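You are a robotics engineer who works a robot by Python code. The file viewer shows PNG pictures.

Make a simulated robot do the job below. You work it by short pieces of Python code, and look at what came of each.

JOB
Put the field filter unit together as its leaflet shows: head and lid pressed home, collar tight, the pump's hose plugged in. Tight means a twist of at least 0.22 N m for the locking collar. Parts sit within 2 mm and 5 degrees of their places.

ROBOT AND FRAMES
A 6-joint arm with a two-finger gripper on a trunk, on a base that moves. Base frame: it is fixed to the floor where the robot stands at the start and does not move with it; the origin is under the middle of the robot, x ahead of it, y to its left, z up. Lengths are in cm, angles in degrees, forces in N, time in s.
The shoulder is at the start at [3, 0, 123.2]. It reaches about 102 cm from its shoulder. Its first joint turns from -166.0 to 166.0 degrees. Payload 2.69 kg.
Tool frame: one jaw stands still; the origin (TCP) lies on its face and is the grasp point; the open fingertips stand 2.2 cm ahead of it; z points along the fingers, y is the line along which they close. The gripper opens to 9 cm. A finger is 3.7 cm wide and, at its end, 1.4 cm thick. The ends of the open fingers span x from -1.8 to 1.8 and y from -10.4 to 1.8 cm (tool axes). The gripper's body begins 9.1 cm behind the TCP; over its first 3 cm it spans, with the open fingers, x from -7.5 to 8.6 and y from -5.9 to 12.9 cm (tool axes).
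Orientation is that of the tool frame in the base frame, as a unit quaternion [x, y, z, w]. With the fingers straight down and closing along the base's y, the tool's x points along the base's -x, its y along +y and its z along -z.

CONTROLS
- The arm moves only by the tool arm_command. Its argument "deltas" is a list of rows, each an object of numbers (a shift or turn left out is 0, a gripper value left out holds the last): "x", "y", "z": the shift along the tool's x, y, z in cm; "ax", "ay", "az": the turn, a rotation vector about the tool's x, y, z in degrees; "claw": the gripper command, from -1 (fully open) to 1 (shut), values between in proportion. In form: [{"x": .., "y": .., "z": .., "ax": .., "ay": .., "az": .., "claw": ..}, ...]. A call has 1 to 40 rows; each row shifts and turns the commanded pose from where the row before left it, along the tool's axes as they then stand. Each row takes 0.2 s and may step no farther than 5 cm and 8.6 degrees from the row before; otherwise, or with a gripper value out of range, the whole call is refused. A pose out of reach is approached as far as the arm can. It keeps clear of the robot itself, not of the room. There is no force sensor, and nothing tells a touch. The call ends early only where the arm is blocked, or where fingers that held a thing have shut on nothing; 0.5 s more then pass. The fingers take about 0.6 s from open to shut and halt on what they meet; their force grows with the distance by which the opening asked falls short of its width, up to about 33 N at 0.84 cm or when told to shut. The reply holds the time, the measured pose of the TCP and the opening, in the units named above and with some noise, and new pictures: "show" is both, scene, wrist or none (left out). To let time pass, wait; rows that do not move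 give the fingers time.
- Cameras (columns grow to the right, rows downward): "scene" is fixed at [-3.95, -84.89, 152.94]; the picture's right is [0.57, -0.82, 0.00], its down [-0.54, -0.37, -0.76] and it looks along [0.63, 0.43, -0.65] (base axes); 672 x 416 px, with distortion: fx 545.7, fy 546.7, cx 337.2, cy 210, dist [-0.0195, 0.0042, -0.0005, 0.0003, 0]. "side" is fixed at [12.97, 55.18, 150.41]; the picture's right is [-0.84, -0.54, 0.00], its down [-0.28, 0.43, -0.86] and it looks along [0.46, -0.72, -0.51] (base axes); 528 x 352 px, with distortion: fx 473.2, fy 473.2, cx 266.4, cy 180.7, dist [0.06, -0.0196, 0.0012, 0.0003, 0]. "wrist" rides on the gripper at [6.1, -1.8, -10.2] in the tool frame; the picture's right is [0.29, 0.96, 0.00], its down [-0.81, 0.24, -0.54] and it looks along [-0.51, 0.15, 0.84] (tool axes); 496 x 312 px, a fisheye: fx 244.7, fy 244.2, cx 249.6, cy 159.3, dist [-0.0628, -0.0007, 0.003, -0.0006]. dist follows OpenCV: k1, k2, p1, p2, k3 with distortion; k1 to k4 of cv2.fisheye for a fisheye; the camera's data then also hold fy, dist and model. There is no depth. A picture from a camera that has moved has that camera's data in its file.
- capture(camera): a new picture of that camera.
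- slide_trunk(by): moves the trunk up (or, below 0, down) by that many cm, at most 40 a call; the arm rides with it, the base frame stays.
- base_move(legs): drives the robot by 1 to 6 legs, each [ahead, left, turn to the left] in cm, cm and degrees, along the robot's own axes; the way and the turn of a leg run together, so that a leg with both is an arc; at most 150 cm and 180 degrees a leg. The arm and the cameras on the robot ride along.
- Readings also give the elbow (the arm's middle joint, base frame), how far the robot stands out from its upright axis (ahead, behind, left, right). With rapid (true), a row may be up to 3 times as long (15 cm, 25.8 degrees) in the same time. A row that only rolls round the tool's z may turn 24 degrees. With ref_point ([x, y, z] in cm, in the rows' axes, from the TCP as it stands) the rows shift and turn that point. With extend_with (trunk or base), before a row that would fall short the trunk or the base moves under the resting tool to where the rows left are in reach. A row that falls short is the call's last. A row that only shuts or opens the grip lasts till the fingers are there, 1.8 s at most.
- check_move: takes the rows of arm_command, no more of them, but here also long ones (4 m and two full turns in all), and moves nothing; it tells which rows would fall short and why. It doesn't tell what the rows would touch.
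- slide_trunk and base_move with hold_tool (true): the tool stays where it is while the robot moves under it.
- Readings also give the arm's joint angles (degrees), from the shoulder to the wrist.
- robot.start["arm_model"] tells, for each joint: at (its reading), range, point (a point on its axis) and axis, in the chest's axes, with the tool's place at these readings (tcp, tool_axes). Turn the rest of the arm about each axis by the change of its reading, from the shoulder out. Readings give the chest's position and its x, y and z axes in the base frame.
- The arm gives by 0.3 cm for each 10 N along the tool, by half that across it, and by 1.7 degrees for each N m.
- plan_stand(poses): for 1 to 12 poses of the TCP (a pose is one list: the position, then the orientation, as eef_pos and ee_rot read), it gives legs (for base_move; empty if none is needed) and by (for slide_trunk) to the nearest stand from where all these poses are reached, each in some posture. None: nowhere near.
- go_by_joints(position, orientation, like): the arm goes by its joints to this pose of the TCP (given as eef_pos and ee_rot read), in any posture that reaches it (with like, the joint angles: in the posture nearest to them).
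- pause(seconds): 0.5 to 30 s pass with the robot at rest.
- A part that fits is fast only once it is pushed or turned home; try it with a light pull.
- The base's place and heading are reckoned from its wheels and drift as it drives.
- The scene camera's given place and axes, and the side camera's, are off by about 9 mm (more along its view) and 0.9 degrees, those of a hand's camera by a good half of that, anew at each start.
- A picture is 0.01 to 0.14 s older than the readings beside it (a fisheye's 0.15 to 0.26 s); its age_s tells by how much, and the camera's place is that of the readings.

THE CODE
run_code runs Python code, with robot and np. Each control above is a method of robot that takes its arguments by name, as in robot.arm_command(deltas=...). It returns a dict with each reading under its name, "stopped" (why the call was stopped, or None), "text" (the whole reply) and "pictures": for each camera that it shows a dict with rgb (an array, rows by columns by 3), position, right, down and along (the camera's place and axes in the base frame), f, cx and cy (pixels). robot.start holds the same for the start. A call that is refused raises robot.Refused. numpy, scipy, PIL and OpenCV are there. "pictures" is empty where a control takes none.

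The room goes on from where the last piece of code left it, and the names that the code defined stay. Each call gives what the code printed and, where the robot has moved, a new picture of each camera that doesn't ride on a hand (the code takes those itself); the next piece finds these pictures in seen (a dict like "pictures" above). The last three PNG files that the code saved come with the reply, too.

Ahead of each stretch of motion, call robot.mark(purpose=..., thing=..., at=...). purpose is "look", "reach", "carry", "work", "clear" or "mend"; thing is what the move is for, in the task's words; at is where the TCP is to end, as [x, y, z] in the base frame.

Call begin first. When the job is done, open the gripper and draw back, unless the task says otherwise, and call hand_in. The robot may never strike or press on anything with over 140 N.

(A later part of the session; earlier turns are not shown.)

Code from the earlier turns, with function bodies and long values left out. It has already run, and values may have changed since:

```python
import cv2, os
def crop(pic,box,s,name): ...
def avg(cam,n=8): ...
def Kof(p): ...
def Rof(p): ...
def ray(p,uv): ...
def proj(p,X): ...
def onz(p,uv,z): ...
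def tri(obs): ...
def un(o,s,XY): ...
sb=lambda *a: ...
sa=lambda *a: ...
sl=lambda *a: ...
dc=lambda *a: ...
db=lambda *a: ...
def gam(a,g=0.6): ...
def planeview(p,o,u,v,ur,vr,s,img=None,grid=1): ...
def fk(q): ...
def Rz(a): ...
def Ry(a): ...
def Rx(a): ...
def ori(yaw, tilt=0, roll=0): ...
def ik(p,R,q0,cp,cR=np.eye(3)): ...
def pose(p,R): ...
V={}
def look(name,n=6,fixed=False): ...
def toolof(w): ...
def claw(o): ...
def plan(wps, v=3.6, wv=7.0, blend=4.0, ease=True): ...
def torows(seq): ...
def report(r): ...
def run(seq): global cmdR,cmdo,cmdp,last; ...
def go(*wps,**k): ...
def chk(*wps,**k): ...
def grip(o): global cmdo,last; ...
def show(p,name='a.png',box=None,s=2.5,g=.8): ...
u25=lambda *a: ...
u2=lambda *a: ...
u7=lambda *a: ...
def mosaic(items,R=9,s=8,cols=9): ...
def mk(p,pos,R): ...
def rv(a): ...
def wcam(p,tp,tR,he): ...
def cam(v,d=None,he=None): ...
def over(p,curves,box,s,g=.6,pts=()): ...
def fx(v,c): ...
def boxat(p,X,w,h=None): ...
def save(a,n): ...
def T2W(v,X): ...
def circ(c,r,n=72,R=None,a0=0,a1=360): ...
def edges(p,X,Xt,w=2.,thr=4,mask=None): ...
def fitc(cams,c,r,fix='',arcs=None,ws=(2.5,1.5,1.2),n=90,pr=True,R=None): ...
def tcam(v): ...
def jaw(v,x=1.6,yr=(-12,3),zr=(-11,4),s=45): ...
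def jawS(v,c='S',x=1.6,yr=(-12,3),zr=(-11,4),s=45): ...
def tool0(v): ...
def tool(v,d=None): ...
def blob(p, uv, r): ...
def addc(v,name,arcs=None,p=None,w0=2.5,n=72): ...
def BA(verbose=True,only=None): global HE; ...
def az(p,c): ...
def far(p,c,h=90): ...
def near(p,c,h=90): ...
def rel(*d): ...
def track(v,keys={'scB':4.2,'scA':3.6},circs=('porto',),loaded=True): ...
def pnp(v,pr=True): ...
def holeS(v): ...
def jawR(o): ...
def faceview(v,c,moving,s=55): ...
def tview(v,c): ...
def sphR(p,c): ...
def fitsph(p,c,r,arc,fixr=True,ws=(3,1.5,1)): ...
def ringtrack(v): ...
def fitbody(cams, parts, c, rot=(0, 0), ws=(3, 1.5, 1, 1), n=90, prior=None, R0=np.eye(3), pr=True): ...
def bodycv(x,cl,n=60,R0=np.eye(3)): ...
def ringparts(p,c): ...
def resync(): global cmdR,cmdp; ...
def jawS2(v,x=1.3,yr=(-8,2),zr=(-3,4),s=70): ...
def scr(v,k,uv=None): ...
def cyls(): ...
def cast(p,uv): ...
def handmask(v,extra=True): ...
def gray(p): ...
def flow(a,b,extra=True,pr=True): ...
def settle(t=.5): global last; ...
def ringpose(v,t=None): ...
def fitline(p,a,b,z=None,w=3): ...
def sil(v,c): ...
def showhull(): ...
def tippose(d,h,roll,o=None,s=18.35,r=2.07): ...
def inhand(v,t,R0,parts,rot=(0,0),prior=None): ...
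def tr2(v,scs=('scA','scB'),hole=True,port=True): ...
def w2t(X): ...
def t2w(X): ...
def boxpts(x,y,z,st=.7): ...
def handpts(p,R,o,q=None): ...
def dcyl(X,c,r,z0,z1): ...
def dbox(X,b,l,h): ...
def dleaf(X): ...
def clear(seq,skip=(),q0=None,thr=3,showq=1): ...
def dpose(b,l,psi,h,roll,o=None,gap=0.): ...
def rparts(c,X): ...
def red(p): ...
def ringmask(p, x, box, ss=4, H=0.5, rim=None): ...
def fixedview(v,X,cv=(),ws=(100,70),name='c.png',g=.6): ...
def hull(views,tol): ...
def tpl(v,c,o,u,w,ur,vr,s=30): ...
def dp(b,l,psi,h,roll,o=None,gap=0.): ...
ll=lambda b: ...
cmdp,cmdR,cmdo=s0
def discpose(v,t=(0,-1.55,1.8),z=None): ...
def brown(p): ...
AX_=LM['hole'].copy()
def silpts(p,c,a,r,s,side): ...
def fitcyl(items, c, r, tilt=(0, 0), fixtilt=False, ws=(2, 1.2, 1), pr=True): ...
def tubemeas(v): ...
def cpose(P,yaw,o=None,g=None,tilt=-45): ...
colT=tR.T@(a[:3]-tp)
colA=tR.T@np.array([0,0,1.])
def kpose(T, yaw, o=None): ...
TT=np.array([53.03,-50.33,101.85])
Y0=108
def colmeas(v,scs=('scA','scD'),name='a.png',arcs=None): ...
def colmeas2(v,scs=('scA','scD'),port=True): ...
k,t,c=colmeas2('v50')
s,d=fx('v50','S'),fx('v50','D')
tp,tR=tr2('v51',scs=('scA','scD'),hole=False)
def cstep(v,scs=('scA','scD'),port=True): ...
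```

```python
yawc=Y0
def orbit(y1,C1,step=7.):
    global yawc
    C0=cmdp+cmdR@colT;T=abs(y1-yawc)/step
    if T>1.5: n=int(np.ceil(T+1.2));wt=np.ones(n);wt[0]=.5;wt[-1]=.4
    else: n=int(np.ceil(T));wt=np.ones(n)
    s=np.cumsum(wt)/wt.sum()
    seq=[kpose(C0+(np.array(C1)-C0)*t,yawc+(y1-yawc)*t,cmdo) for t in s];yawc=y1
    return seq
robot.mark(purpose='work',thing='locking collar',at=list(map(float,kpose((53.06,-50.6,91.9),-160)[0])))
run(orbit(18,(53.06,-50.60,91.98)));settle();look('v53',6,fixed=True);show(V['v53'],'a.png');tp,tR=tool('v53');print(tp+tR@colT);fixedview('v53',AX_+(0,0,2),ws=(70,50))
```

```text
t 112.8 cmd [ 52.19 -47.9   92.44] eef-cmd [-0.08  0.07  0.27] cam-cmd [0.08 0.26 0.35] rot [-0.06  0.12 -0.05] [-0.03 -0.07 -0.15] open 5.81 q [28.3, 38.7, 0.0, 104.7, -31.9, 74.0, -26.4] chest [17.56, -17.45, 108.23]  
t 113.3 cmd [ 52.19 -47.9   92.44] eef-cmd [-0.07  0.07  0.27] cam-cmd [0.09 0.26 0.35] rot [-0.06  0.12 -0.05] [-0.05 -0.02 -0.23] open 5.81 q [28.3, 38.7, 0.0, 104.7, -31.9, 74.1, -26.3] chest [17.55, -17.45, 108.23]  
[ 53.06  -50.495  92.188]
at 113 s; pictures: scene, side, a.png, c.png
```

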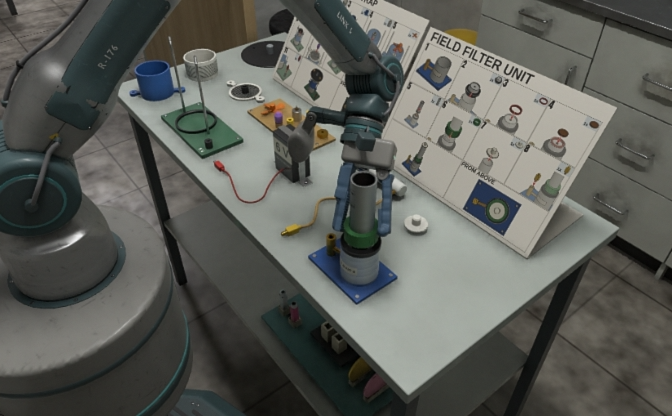

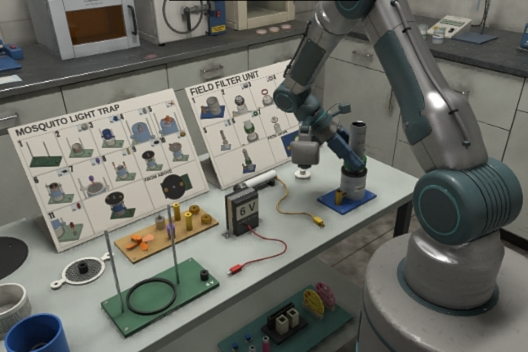

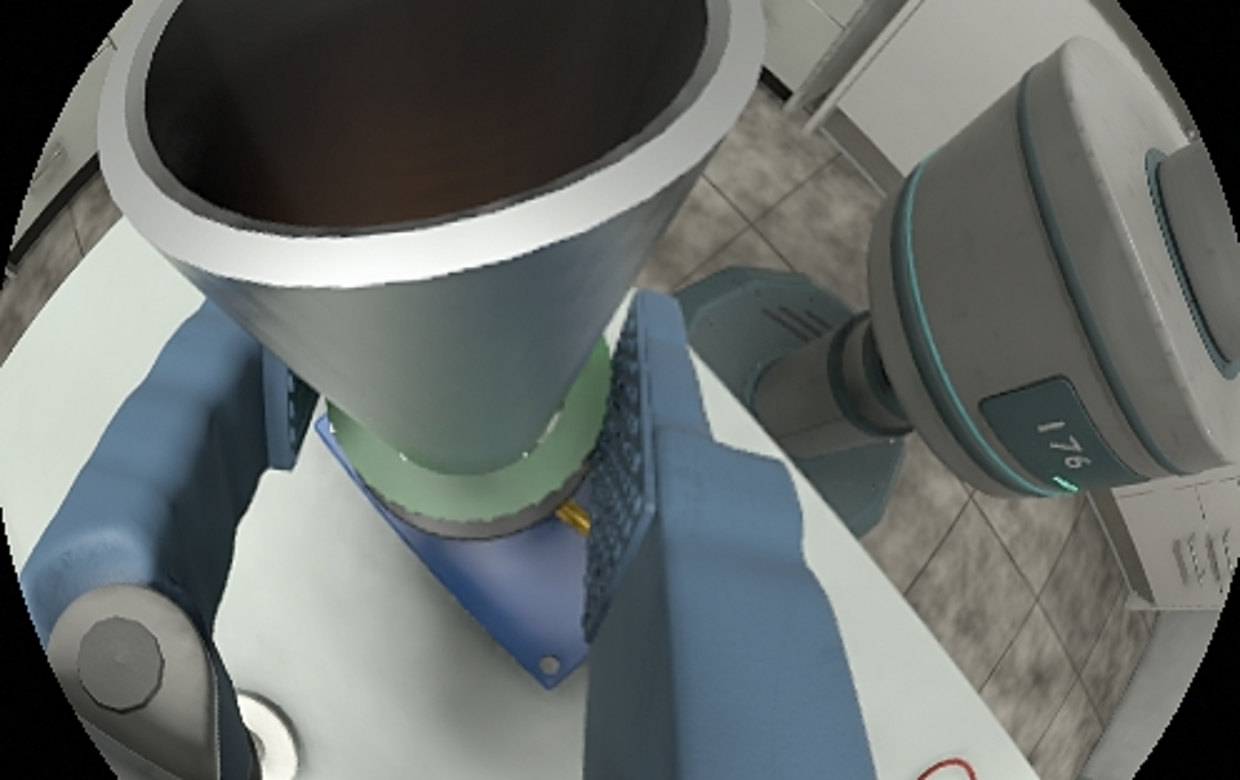

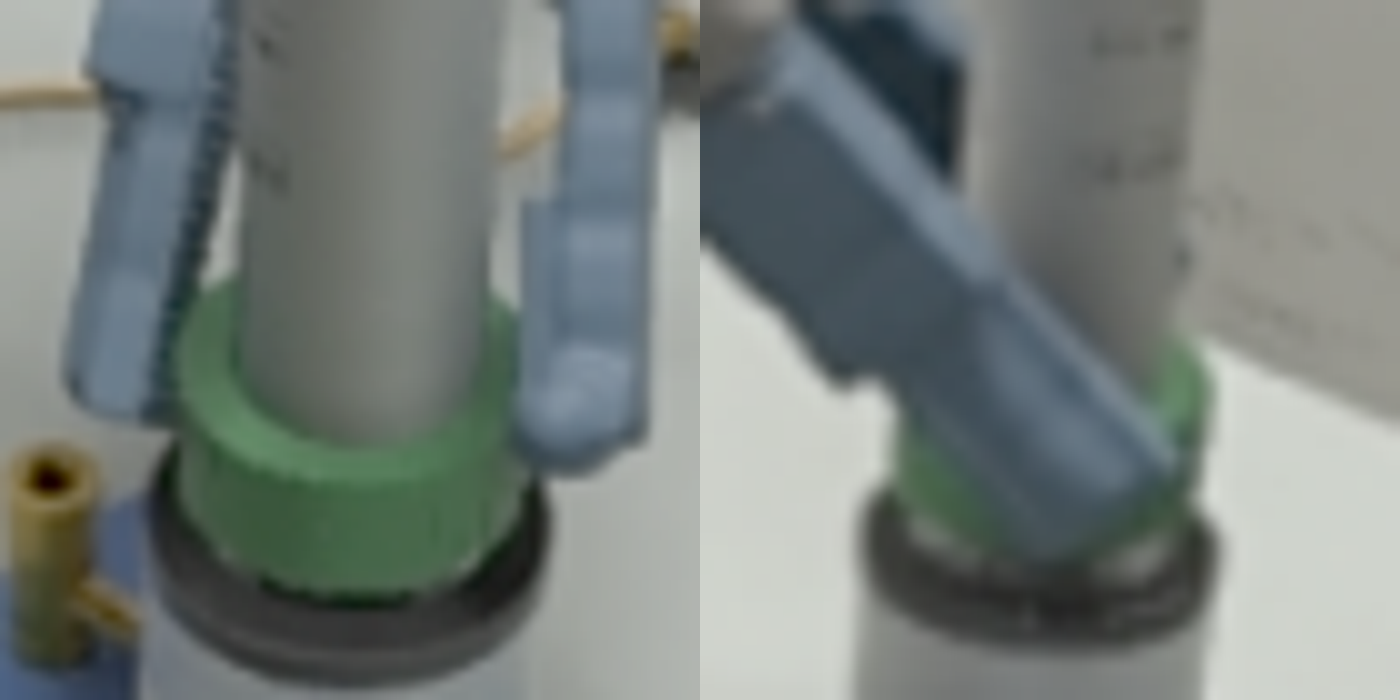

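```python
def toprel(v,pr=True,x0=None):
    c=cam(v);tp,tR=tool(v);k=tp+tR@colT
    t=fitc([c],np.r_[k[:2],101.85] if x0 is None else x0,1.72,fix='r',ws=(9,6,3,1.5,1.2),pr=False,n=180)
    h=tR.T@(t[:3]-k)
    if pr: print(v,'tube',t.round(2),'h',(h@colA).round(3),'lat',(h-(h@colA)*colA).round(2),'collar',k.round(2))
    return t,c
ims=[]
for v in ('v50','v51','v52','v53'):
    t,c=toprel(v);ims.append(over(c,[circ(t[:3],t[3])],(30,0,320,150),2.5,g=.9))
save(np.vstack([np.hstack(ims[:2]),np.hstack(ims[2:])]),'a.png')
```

```text
v50 tube [ 52.98 -50.35 101.8    1.72] h 7.502 lat [-0.12  0.12 -0.12] collar [ 53.12 -50.45  94.3 ]
v51 tube [ 53.03 -50.4  101.77   1.72] h 9.084 lat [-0.07  0.1  -0.07] collar [ 53.12 -50.44  92.69]
v52 tube [ 53.03 -50.41 101.74   1.72] h 9.364 lat [-0.04  0.01 -0.04] collar [ 53.06 -50.45  92.38]
v53 tube [ 53.09 -50.49 101.62   1.72] h 9.429 lat [-0.03 -0.01 -0.03] collar [ 53.06 -50.5   92.19]
at 113 s; pictures: a.png
```

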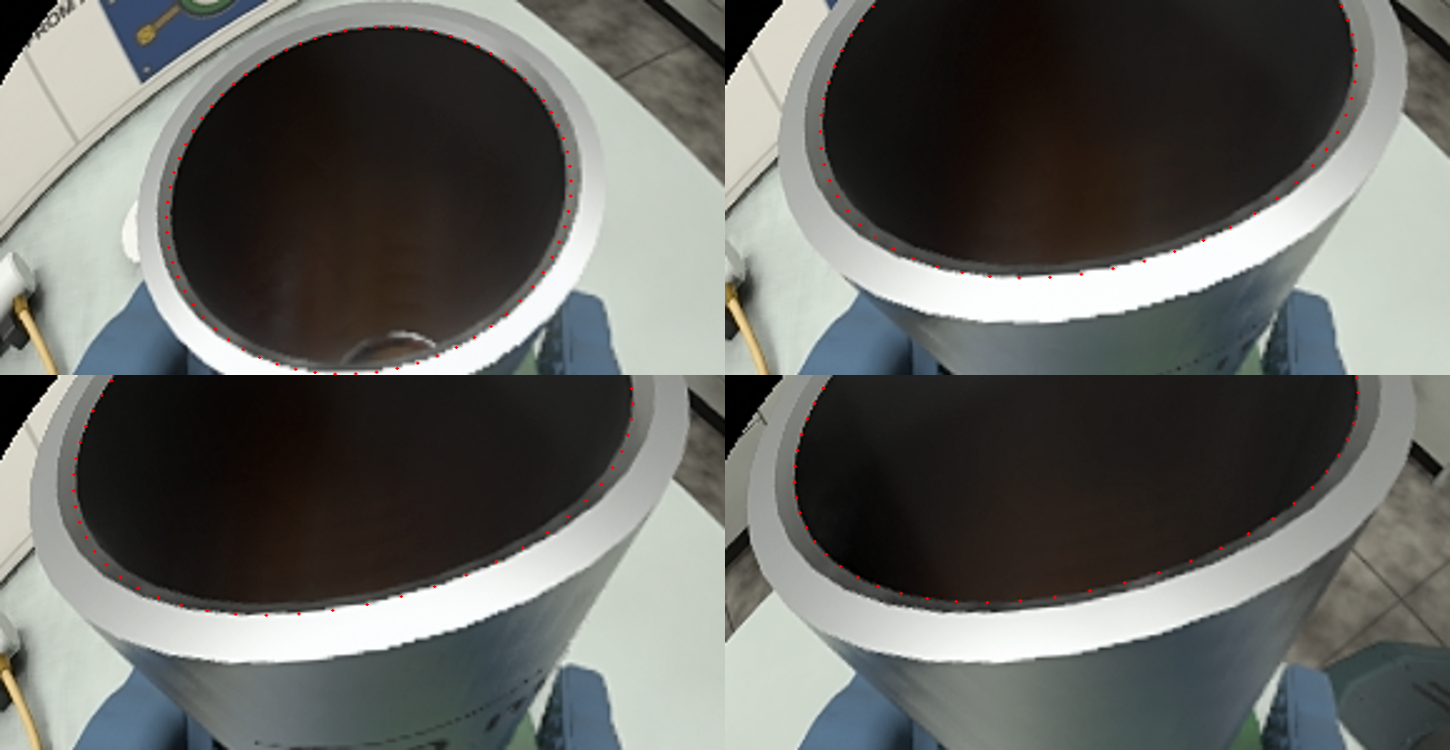

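```python
HT={}
def toprel(v,h0,pr=True):
    c=cam(v);tp,tR=tool(v);k=tp+tR@colT
    t=fitc([c],k+tR@colA*h0,2.0,fix='r',ws=(6,4,3,1.5,1.2),pr=False,n=240)
    t=fitc([c],t[:3],2.0,fix='r',ws=(1.2,),pr=pr,n=240)
    h=tR.T@(t[:3]-k);HT[v]=h@colA
    if pr: print(v,'h',(h@colA).round(3),'lat',(h-(h@colA)*colA).round(2),'collar',k.round(2))
    return t,c
ims=[]
for v,h0 in (('v50',7.6),('v51',9.2),('v52',9.5),('v53',9.6)):
    t,c=toprel(v,h0);ims.append(over(c,[circ(t[:3],t[3])],(30,0,320,170),2.5,g=.9))
save(np.vstack([np.hstack(ims[:2]),np.hstack(ims[2:])]),'a.png')
```

```text
fit [ 53.205 -50.554 101.768   2.   ] mad 0.56 n [146]
v50 h 7.472 lat [ 0.06 -0.04  0.06] collar [ 53.12 -50.45  94.3 ]
fit [ 53.038 -50.418 101.905   2.   ] mad 0.19 n [135]
v51 h 9.219 lat [-0.06  0.1  -0.06] collar [ 53.12 -50.44  92.69]
fit [ 53.025 -50.42  101.887   2.   ] mad 0.18 n [124]
v52 h 9.509 lat [-0.04  0.02 -0.04] collar [ 53.06 -50.45  92.38]
fit [ 53.126 -50.457 101.749   2.   ] mad 0.19 n [120]
v53 h 9.561 lat [-0.06  0.01 -0.06] collar [ 53.06 -50.5   92.19]
at 113 s; pictures: a.png
```

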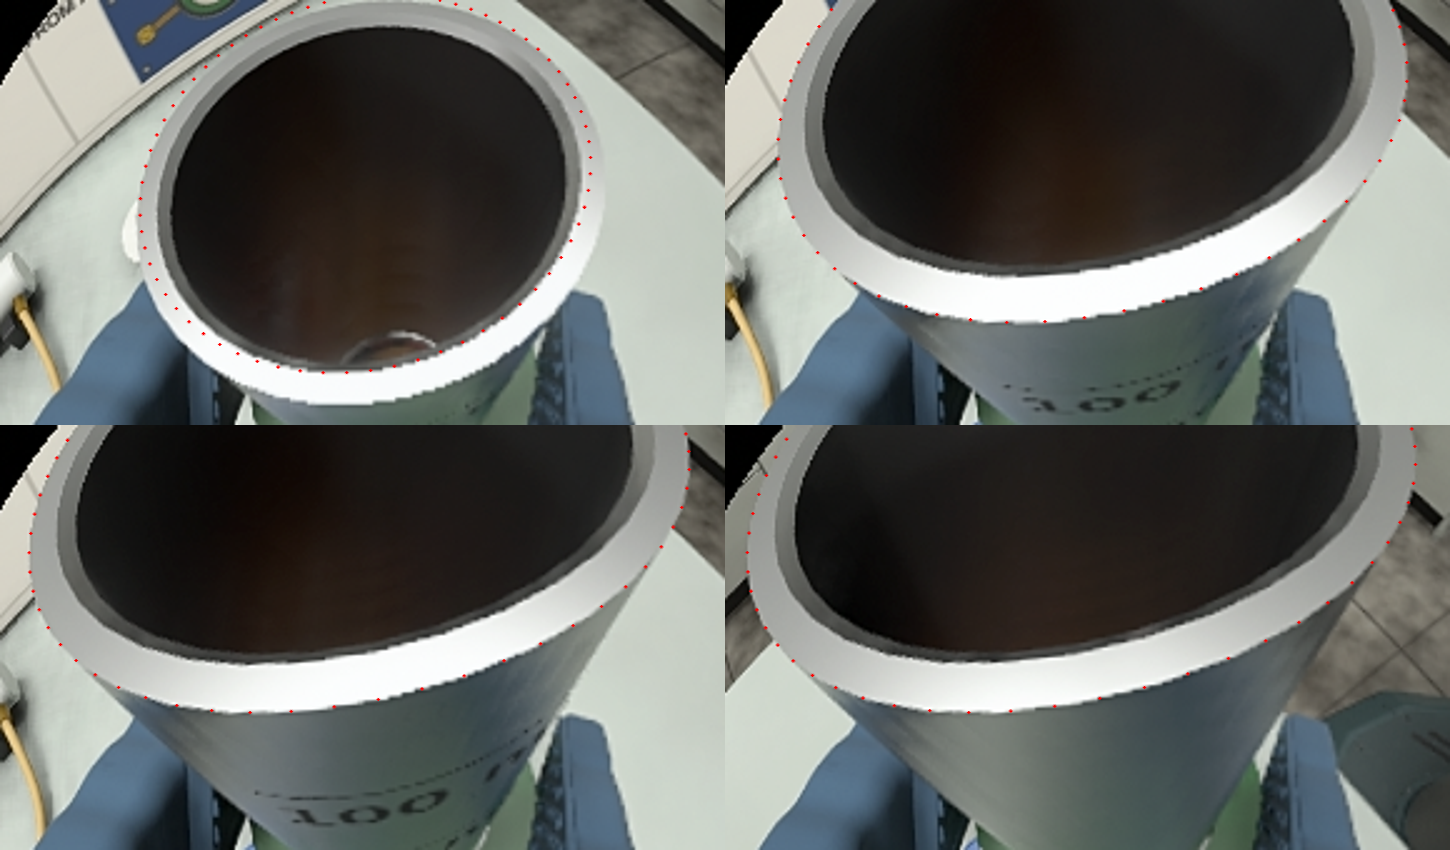

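```python
seq=orbit(-142,(53.07,-50.58,91.9))
seq=[(p,R,5.3) for p,R,o in seq]
Q=clear(seq,skip=('collar','boss','cup','tube'),thr=6)
run(seq);settle();look('v54',6,fixed=True);show(V['v54'],'a.png');t,c=toprel('v54',9.68);fixedview('v54',AX_+(0,0,2),ws=(70,50))
```

```text
n 25 close: {'fix/port': (5.22, 4)}
  qend [ 66.  36. 111.  53.  60.  37.] min [ 29.  36.  83. -30.  60. -25.] max [ 66.  49. 111.  53.  92.  37.] maxstep [2. 2. 3. 4. 4. 4.]
t 118.6 cmd [ 54.81 -52.82  92.36] eef-cmd [-0.03  0.23  0.19] cam-cmd [-0.06  0.2   0.31] rot [0.16 0.01 0.34] [0.13 0.08 0.17] open 5.81 q [65.7, 35.7, 0.0, 111.5, 52.8, 59.7, 37.6] chest [17.46, -17.42, 108.13]  
t 119.1 cmd [ 54.81 -52.82  92.36] eef-cmd [-0.03  0.24  0.19] cam-cmd [-0.07  0.19  0.31] rot [0.17 0.13 0.25] [0.12 0.11 0.17] open 5.81 q [65.7, 35.6, 0.0, 111.5, 52.8, 59.7, 37.6] chest [17.48, -17.42, 108.14]  
fit [ 53.037 -50.561 101.763   2.   ] mad 0.18 n [116]
v54 h 9.686 lat [-0.06  0.07 -0.06] collar [ 53.03 -50.44  92.08]
at 119 s; pictures: scene, side, a.png, c.png
```

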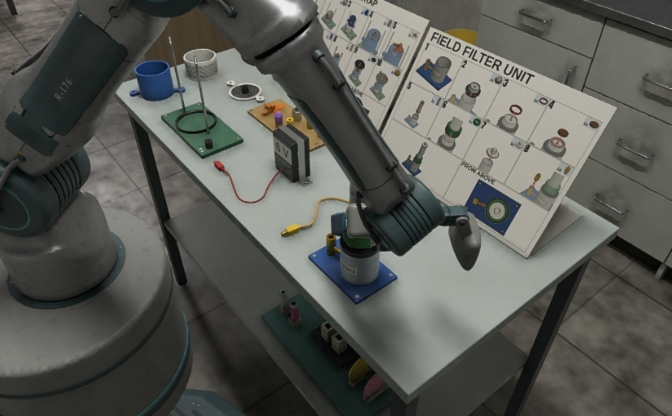

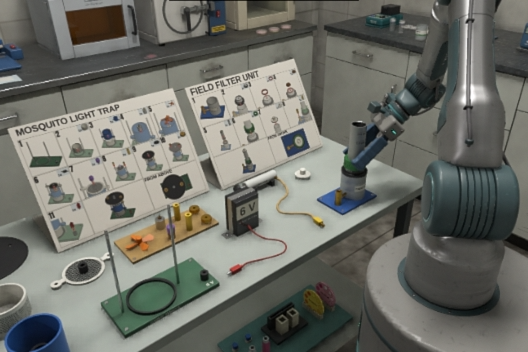

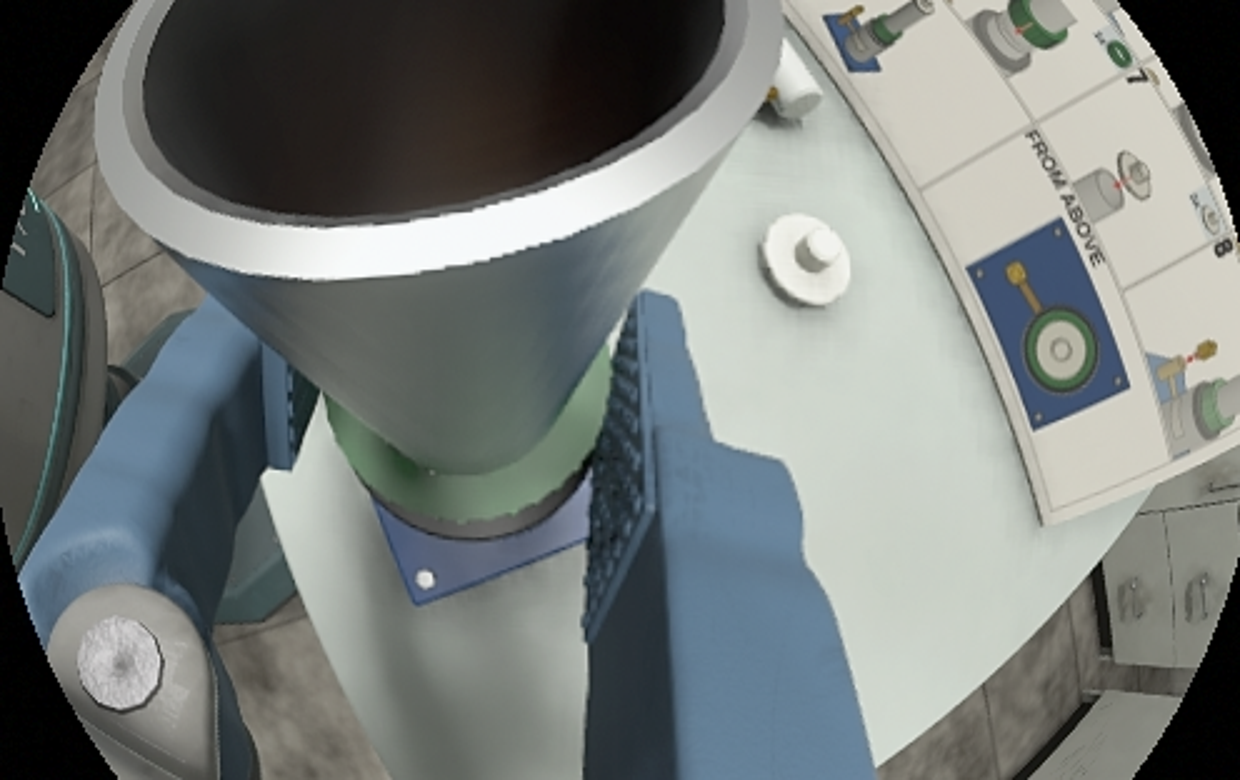

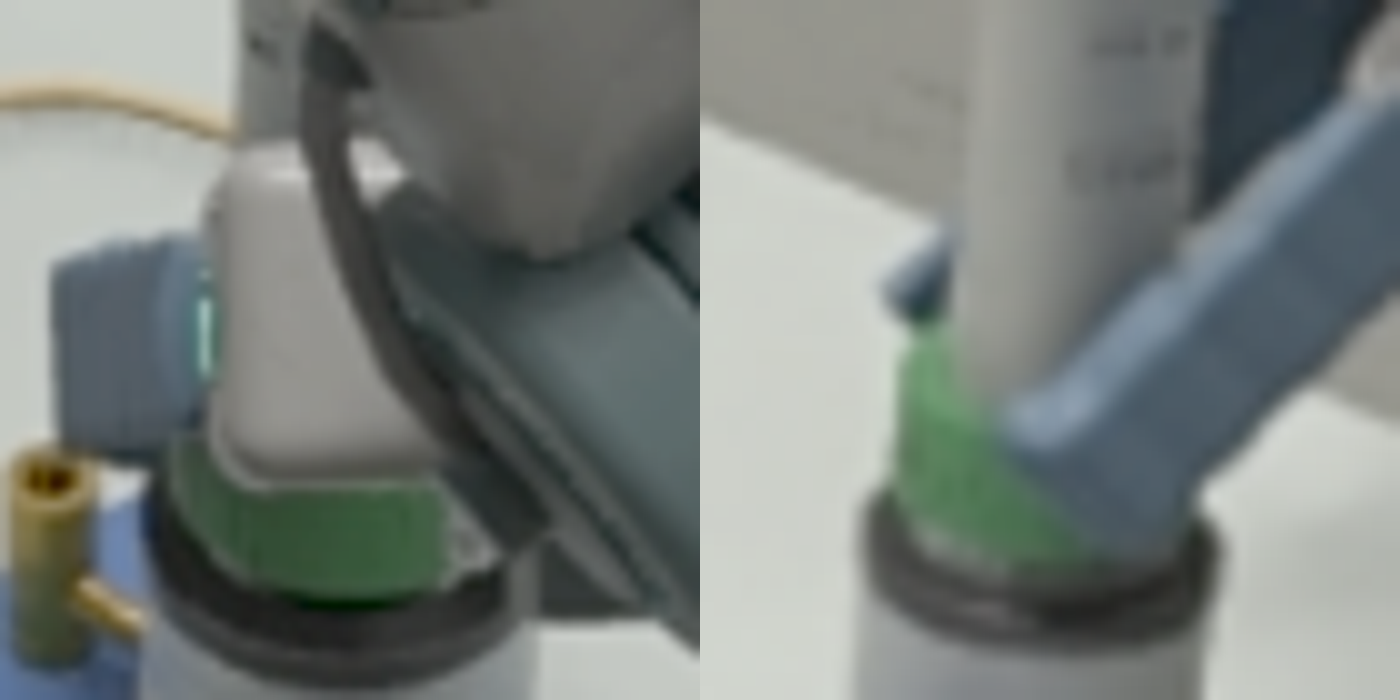

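```python
def ribs(v,a0=-75,a1=75):
    c=tcam(v);e1=np.array([-colA[0],0,colA[2]]);e1=np.cross([0,1,0],colA);e2=np.cross(colA,e1)
    A=np.radians(np.arange(a0,a1,.25));rr=np.arange(2.5,3.3,.0125)
    X=colT+rr[:,None,None]*(np.cos(A)[None,:,None]*e1+np.sin(A)[None,:,None]*e2)
    m=proj(c,X.reshape(-1,3)).reshape(len(rr),len(A),2).astype(np.float32)
    return cv2.remap(V[v]['rgb'],m[...,0],m[...,1],cv2.INTER_CUBIC)
seq=orbit(-214,(53.07,-50.60,91.86),step=6)
print(robot.check_move(deltas=torows(seq))['text'])
run(seq);settle();look('v55',6,fixed=True);show(V['v55'],'a.png');t,c=toprel('v55',9.74)
save(cv2.resize(np.vstack([ribs(v) for v in('v46','v48','v52','v53','v54','v55')]),None,fx=2,fy=2),'b.png')
```

```text
every row is in reach
t 122.1 cmd [ 51.47 -52.95  92.32] eef-cmd [-0.02  0.15  0.22] cam-cmd [-0.11  0.02  0.35] rot [ 0.   -0.36  0.32] [-0.07 -0.4   0.37] open 5.81 q [57.7, 21.1, 0.0, 144.7, 147.9, 32.8, 10.8] chest [17.47, -17.21, 108.25]  
t 122.6 cmd [ 51.47 -52.95  92.32] eef-cmd [-0.02  0.15  0.22] cam-cmd [-0.11  0.02  0.35] rot [ 0.   -0.36  0.32] [-0.07 -0.4   0.38] open 5.81 q [57.7, 21.1, 0.0, 144.8, 147.9, 32.8, 10.8] chest [17.46, -17.22, 108.25]  
fit [ 52.958 -50.565 101.825   2.   ] mad 0.18 n [108]
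v55 h 9.765 lat [0.01 0.03 0.01] collar [ 53.02 -50.53  92.06]
at 123 s; pictures: scene, side, a.png, b.png
```

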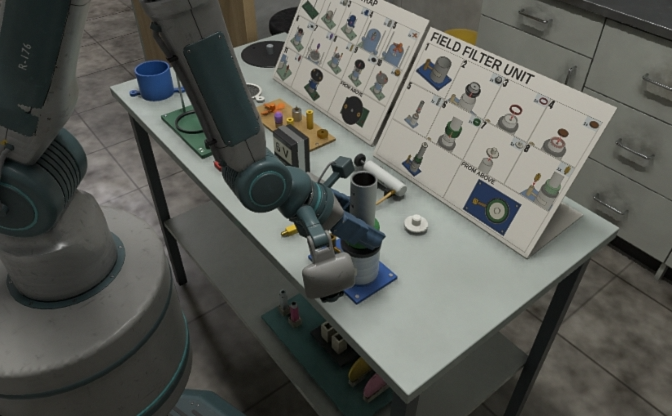

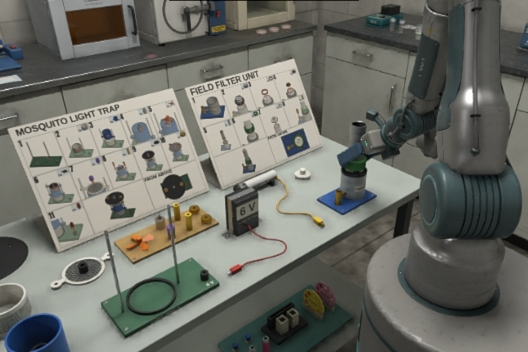

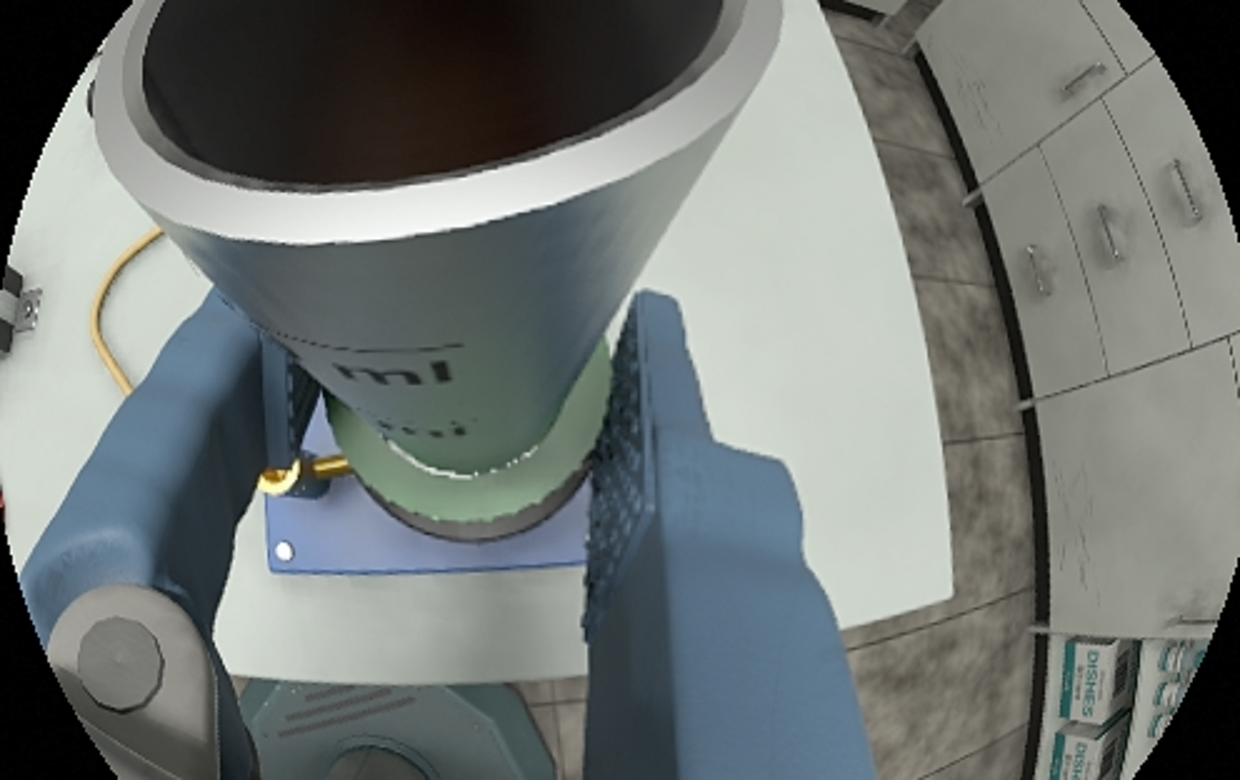

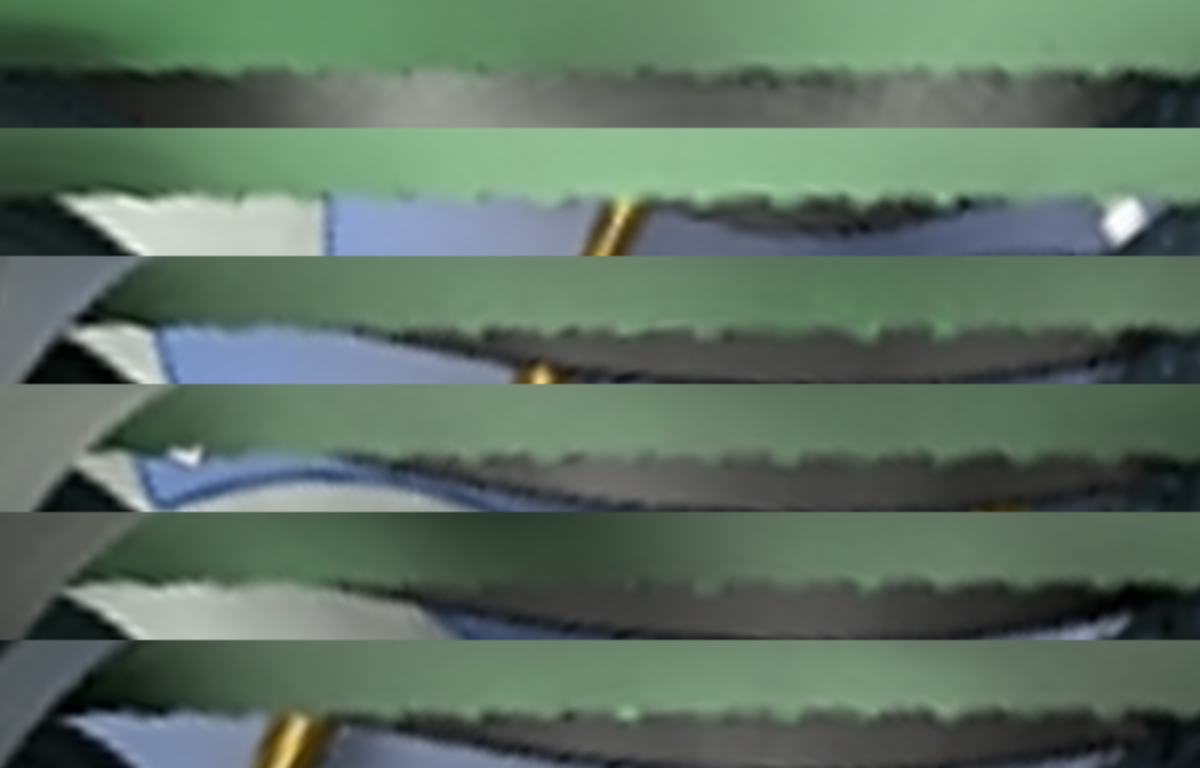

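```python
ims=[]
def enh(p,box,s,lo,hi):
    f=p['f32'] if 'f32' in p else p['rgb'].astype(np.float32)
    f=f[box[1]:box[3],box[0]:box[2]];f=cv2.resize(f,None,fx=s,fy=s,interpolation=cv2.INTER_CUBIC)
    return np.clip((f-lo)/(hi-lo)*255,0,255).astype(np.uint8)
def cylview(p,c,r,a0,a1,z0,z1,s=120,lo=0,hi=255):
    A=np.radians(np.arange(a0,a1,57.3/r/s));Z=np.arange(z1,z0,-1/s)
    X=np.array(c)+np.stack([r*np.cos(A)[None]+0*Z[:,None],r*np.sin(A)[None]+0*Z[:,None],Z[:,None]+0*A[None]],-1)
    m=proj(p,X.reshape(-1,3)).reshape(len(Z),len(A),2).astype(np.float32)
    f=cv2.remap(p['f32'].astype(np.float32),m[...,0],m[...,1],cv2.INTER_CUBIC);im=np.clip((f-lo)/(hi-lo)*255,0,255).astype(np.uint8)
    for z in np.arange(np.ceil(z0*5)/5,z1,.2): y=int((z1-z)*s);cv2.line(im,(0,y),(12,y),(255,0,0));cv2.putText(im,'%.1f'%z,(14,y+4),0,.35,(255,0,0))
    return im
C0=np.array([65.905,-60.587,82.53])
save(np.hstack([cylview(fx('v43','S'),C0,2.085,-30,70,-2,.4,150,10,110),cylview(fx('v44','S'),C0,2.085,-30,70,-2,.4,150,10,110),cylview(cam('v45'),(65.919,-60.535,82.507),2.085,190,290,-2,.4,150,10,110)]),'a.png')
print([k for k in V]) 
```

```text
['v1', 'v2', 'v3', 'v0', 'S', 'D', 'v4', 'v5', 'v6', 'v7', 'v8', 'v9', 'v10', 'v11', 'v12', 'v13', 'v14', 'v15', 'v16', 'v17', 'v18', 'v19', 'v20', 'v21', 'v22', 'v23', 'v24', 'v25', 'v26', 'v27', 'v28', 'v29', 'v30', 'v31', 'v32', 'v33', 'v34', 'v35', 'v36', 'v37', 'v38', 'v39', 'v40', 'v41', 'v42', 'v43', 'v44', 'v45', 'v46', 'v47', 'v48', 'v49', 'v50', 'v51', 'v52', 'v53', 'v54', 'v55']
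at 123 s; pictures: a.png
```

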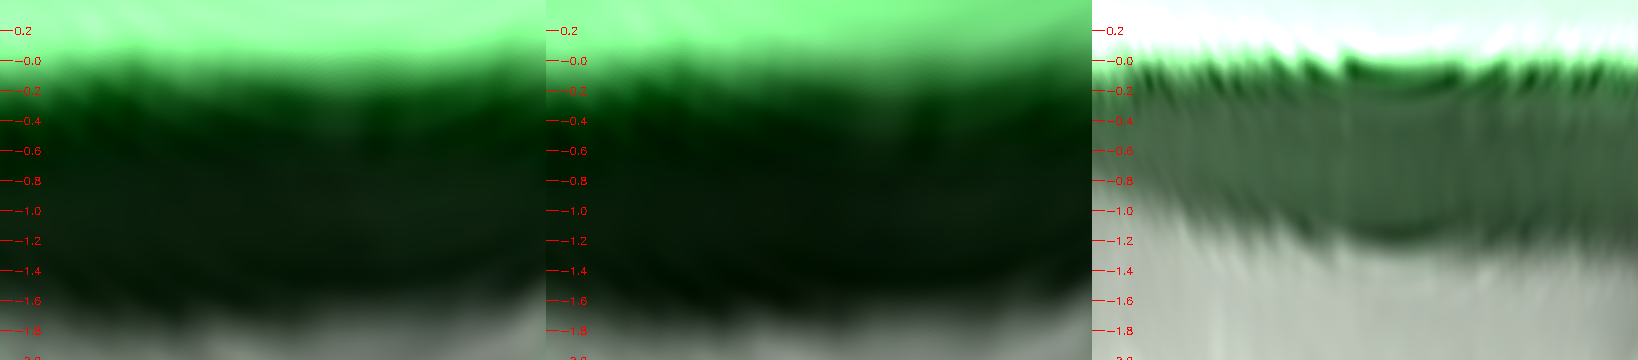

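```python
def kp2(C,yaw,dy,o):
    R=ori(yaw,-45);return (np.array(C,float)-R@(colT+(0,dy,0)),R,o)
Cb=np.array([53.08,-50.60,92.12])
ys=np.linspace(-214,100,43)
seq=[kp2(Cb-(0,0,.1),-214,-.1,6.6),kp2(Cb,-213.5,-.6,7.4),kp2(Cb,-210,-.7,7.4)]+[kp2(Cb,y,-.7,7.4) for y in np.r_[np.arange(-204,-170,6),np.arange(-167,70,7.8),74,81,88,94,98]]+[kp2(Cb-(0,0,.04),100,-.4,7.0),kp2(Cb-(0,0,.06),100,-.15,6.6)]
Q=clear(seq,skip=('collar',),thr=3)
robot.mark(purpose='reach',thing='locking collar',at=list(map(float,seq[-1][0])))
grip(6.4)
run(seq[:23]+seq[23:]) if len(seq)<=40 else (run(seq[:40]),run(seq[40:]))
yawc=100
settle();look('v56',6,fixed=True);show(V['v56'],'a.png');tp,tR=tr2('v56',scs=('scA','scD'),hole=False);print(tp+tR@colT);t,c=toprel('v56',9.74);fixedview('v56',AX_+(0,0,2),ws=(70,50))
```

```text
n 47 close: {'fix/cup': (0.89, 0), 'fix/boss': (0.51, 46), 'fix/tube': (0.98, 46), 'body/tube': (2.5, 45), 'cam/tube': (1.8, 0), 'jaw/cup': (1.58, 0), 'jaw/boss': (1.04, 0), 'jaw/tube': (0.75, 6)}
  qend [  33.   21.  144. -119.   36.  -18.] min [  25.   21.   83. -120.   32.  -31.] max [ 68.  49. 145. 148.  93.  39.] maxstep [ 2.  2.  4. 12.  4.  4.]
t 123.4 cmd [ 51.47 -52.95  92.32] eef-cmd [-0.09  0.05 -0.26] cam-cmd [ 0.    0.05 -0.03] rot [-0.13 -0.21  0.12] [-0.2  -0.12  0.12] open 6.4 q [57.3, 21.5, 0.0, 144.8, 149.3, 33.1, 9.7] chest [17.4, -17.38, 108.2]  
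t 131.8 cmd [ 49.83 -49.21  92.58] eef-cmd [ 0.04  0.06 -0.12] cam-cmd [0.12 0.2  0.  ] rot [-0.07  0.2   0.42] [-0.03  0.12  0.33] open 7.41 q [24.7, 26.7, 0.0, 131.4, -71.1, 48.4, -29.8] chest [17.57, -17.29, 108.2]  
t 133.7 cmd [ 50.13 -51.11  92.52] eef-cmd [-0.05  0.19 -0.19] cam-cmd [ 0.1   0.21 -0.14] rot [-0.08 -0.03  0.11] [ 0.02 -0.04  0.17] open 6.6 q [33.2, 21.5, 0.0, 144.1, -119.8, 36.5, -17.5] chest [17.57, -17.32, 108.2]  
t 134.2 cmd [ 50.13 -51.11  92.52] eef-cmd [-0.05  0.19 -0.18] cam-cmd [ 0.09  0.21 -0.14] rot [-0.08 -0.03  0.11] [ 0.02 -0.04  0.17] open 6.6 q [33.2, 21.5, 0.0, 144.1, -119.8, 36.5, -17.5] chest [17.57, -17.32, 108.2]  
v56 tool [ 50.24 -50.97  92.35] -cmd [ 0.1   0.14 -0.16] [-0.04 -0.04  0.11] d [ 0.08 -0.06 -0.   -0.01 -0.   -0.03] maxres 1.3
[ 53.034 -50.483  91.898]
fit [ 53.045 -50.505 101.7     2.   ] mad 0.57 n [64]
v56 h 9.802 lat [ 0.01 -0.01  0.01] collar [ 53.03 -50.48  91.9 ]
at 134 s; pictures: scene, side, a.png, c.png
```

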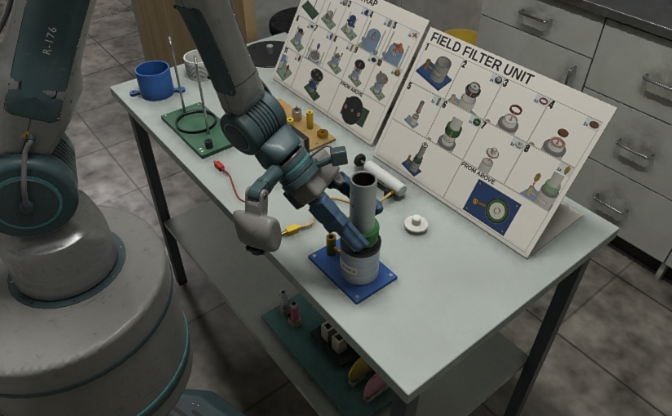

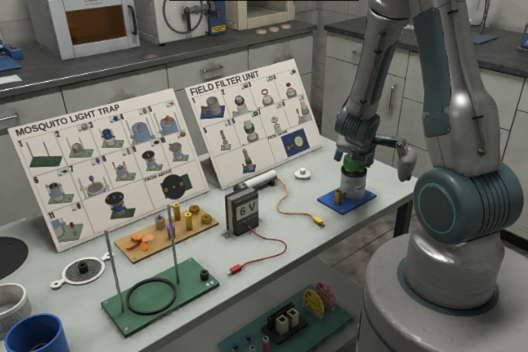

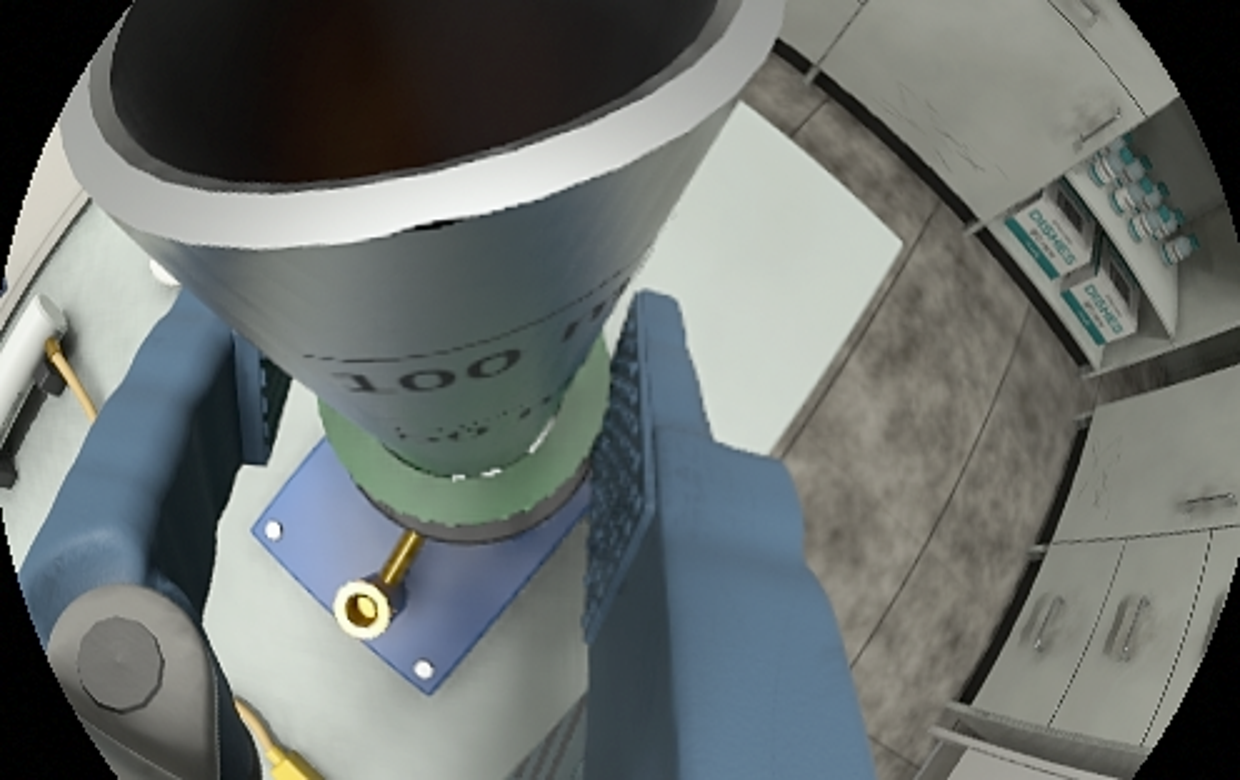

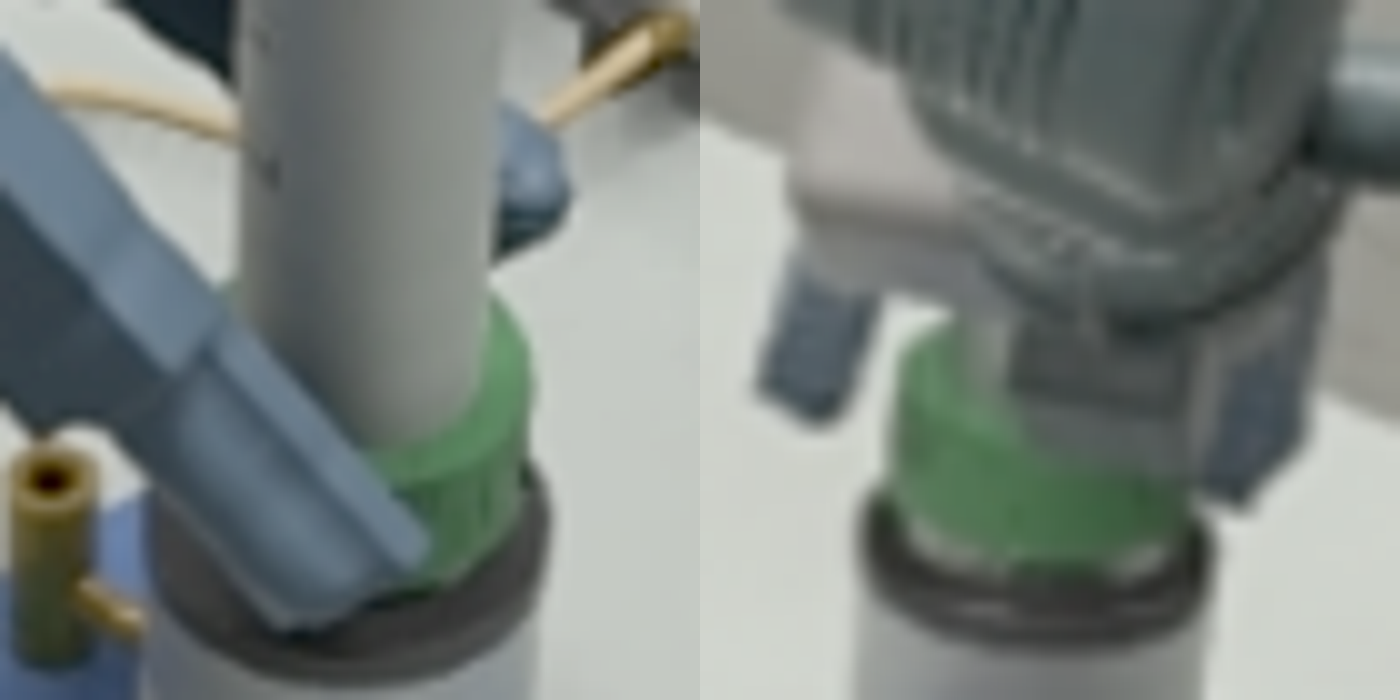

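```python
robot.mark(purpose='work',thing='locking collar',at=list(map(float,kpose((53.06,-50.6,91.8),0)[0])))
grip(5.3);settle();look('v57',6);t,c=toprel('v57',9.95)
run(orbit(55,(53.03,-50.60,91.88),step=5));settle();look('v58',6,fixed=True);show(V['v58'],'a.png');t,c=toprel('v58',10.0)
save(cv2.resize(np.vstack([ribs(v) for v in('v55','v56','v57','v58')]),None,fx=2,fy=2),'b.png')
```

```text
t 135.1 cmd [ 50.13 -51.11  92.52] eef-cmd [ 0.03  0.1  -0.12] cam-cmd [ 0.16  0.07 -0.  ] rot [ 0.07 -0.05  0.48] [0.04 0.04 0.2 ] open 5.85 q [33.3, 21.4, 0.0, 144.0, -119.5, 36.3, -17.9] chest [17.58, -17.3, 108.2]  
t 135.6 cmd [ 50.13 -51.11  92.52] eef-cmd [ 0.03  0.1  -0.12] cam-cmd [ 0.16  0.06 -0.  ] rot [ 0.07 -0.05  0.48] [0.03 0.05 0.21] open 5.85 q [33.3, 21.4, 0.0, 144.0, -119.6, 36.3, -17.9] chest [17.59, -17.29, 108.2]  
fit [ 53.155 -50.71  101.721   2.   ] mad 0.18 n [105]
v57 h 9.701 lat [ 0.11 -0.14  0.11] collar [ 52.99 -50.55  92.02]
t 138.1 cmd [ 50.71 -48.96  92.34] eef-cmd [-0.07  0.16  0.07] cam-cmd [-0.01  0.18  0.07] rot [-0.07  0.01 -0.08] [-0.07 -0.01 -0.07] open 5.81 q [24.5, 30.0, 0.0, 124.3, -58.5, 54.5, -31.3] chest [17.61, -17.31, 108.21]  
t 138.6 cmd [ 50.71 -48.96  92.34] eef-cmd [-0.07  0.15  0.07] cam-cmd [-0.    0.18  0.07] rot [-0.09  0.04 -0.03] [-0.08 -0.02 -0.04] open 5.81 q [24.5, 30.1, 0.0, 124.3, -58.6, 54.5, -31.3] chest [17.59, -17.3, 108.21]  
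fit [ 52.942 -50.511 101.857   2.   ] mad 0.49 n [47]
v58 h 9.929 lat [0.03 0.03 0.03] collar [ 53.   -50.49  91.93]
at 139 s; pictures: scene, side, a.png, b.png
```

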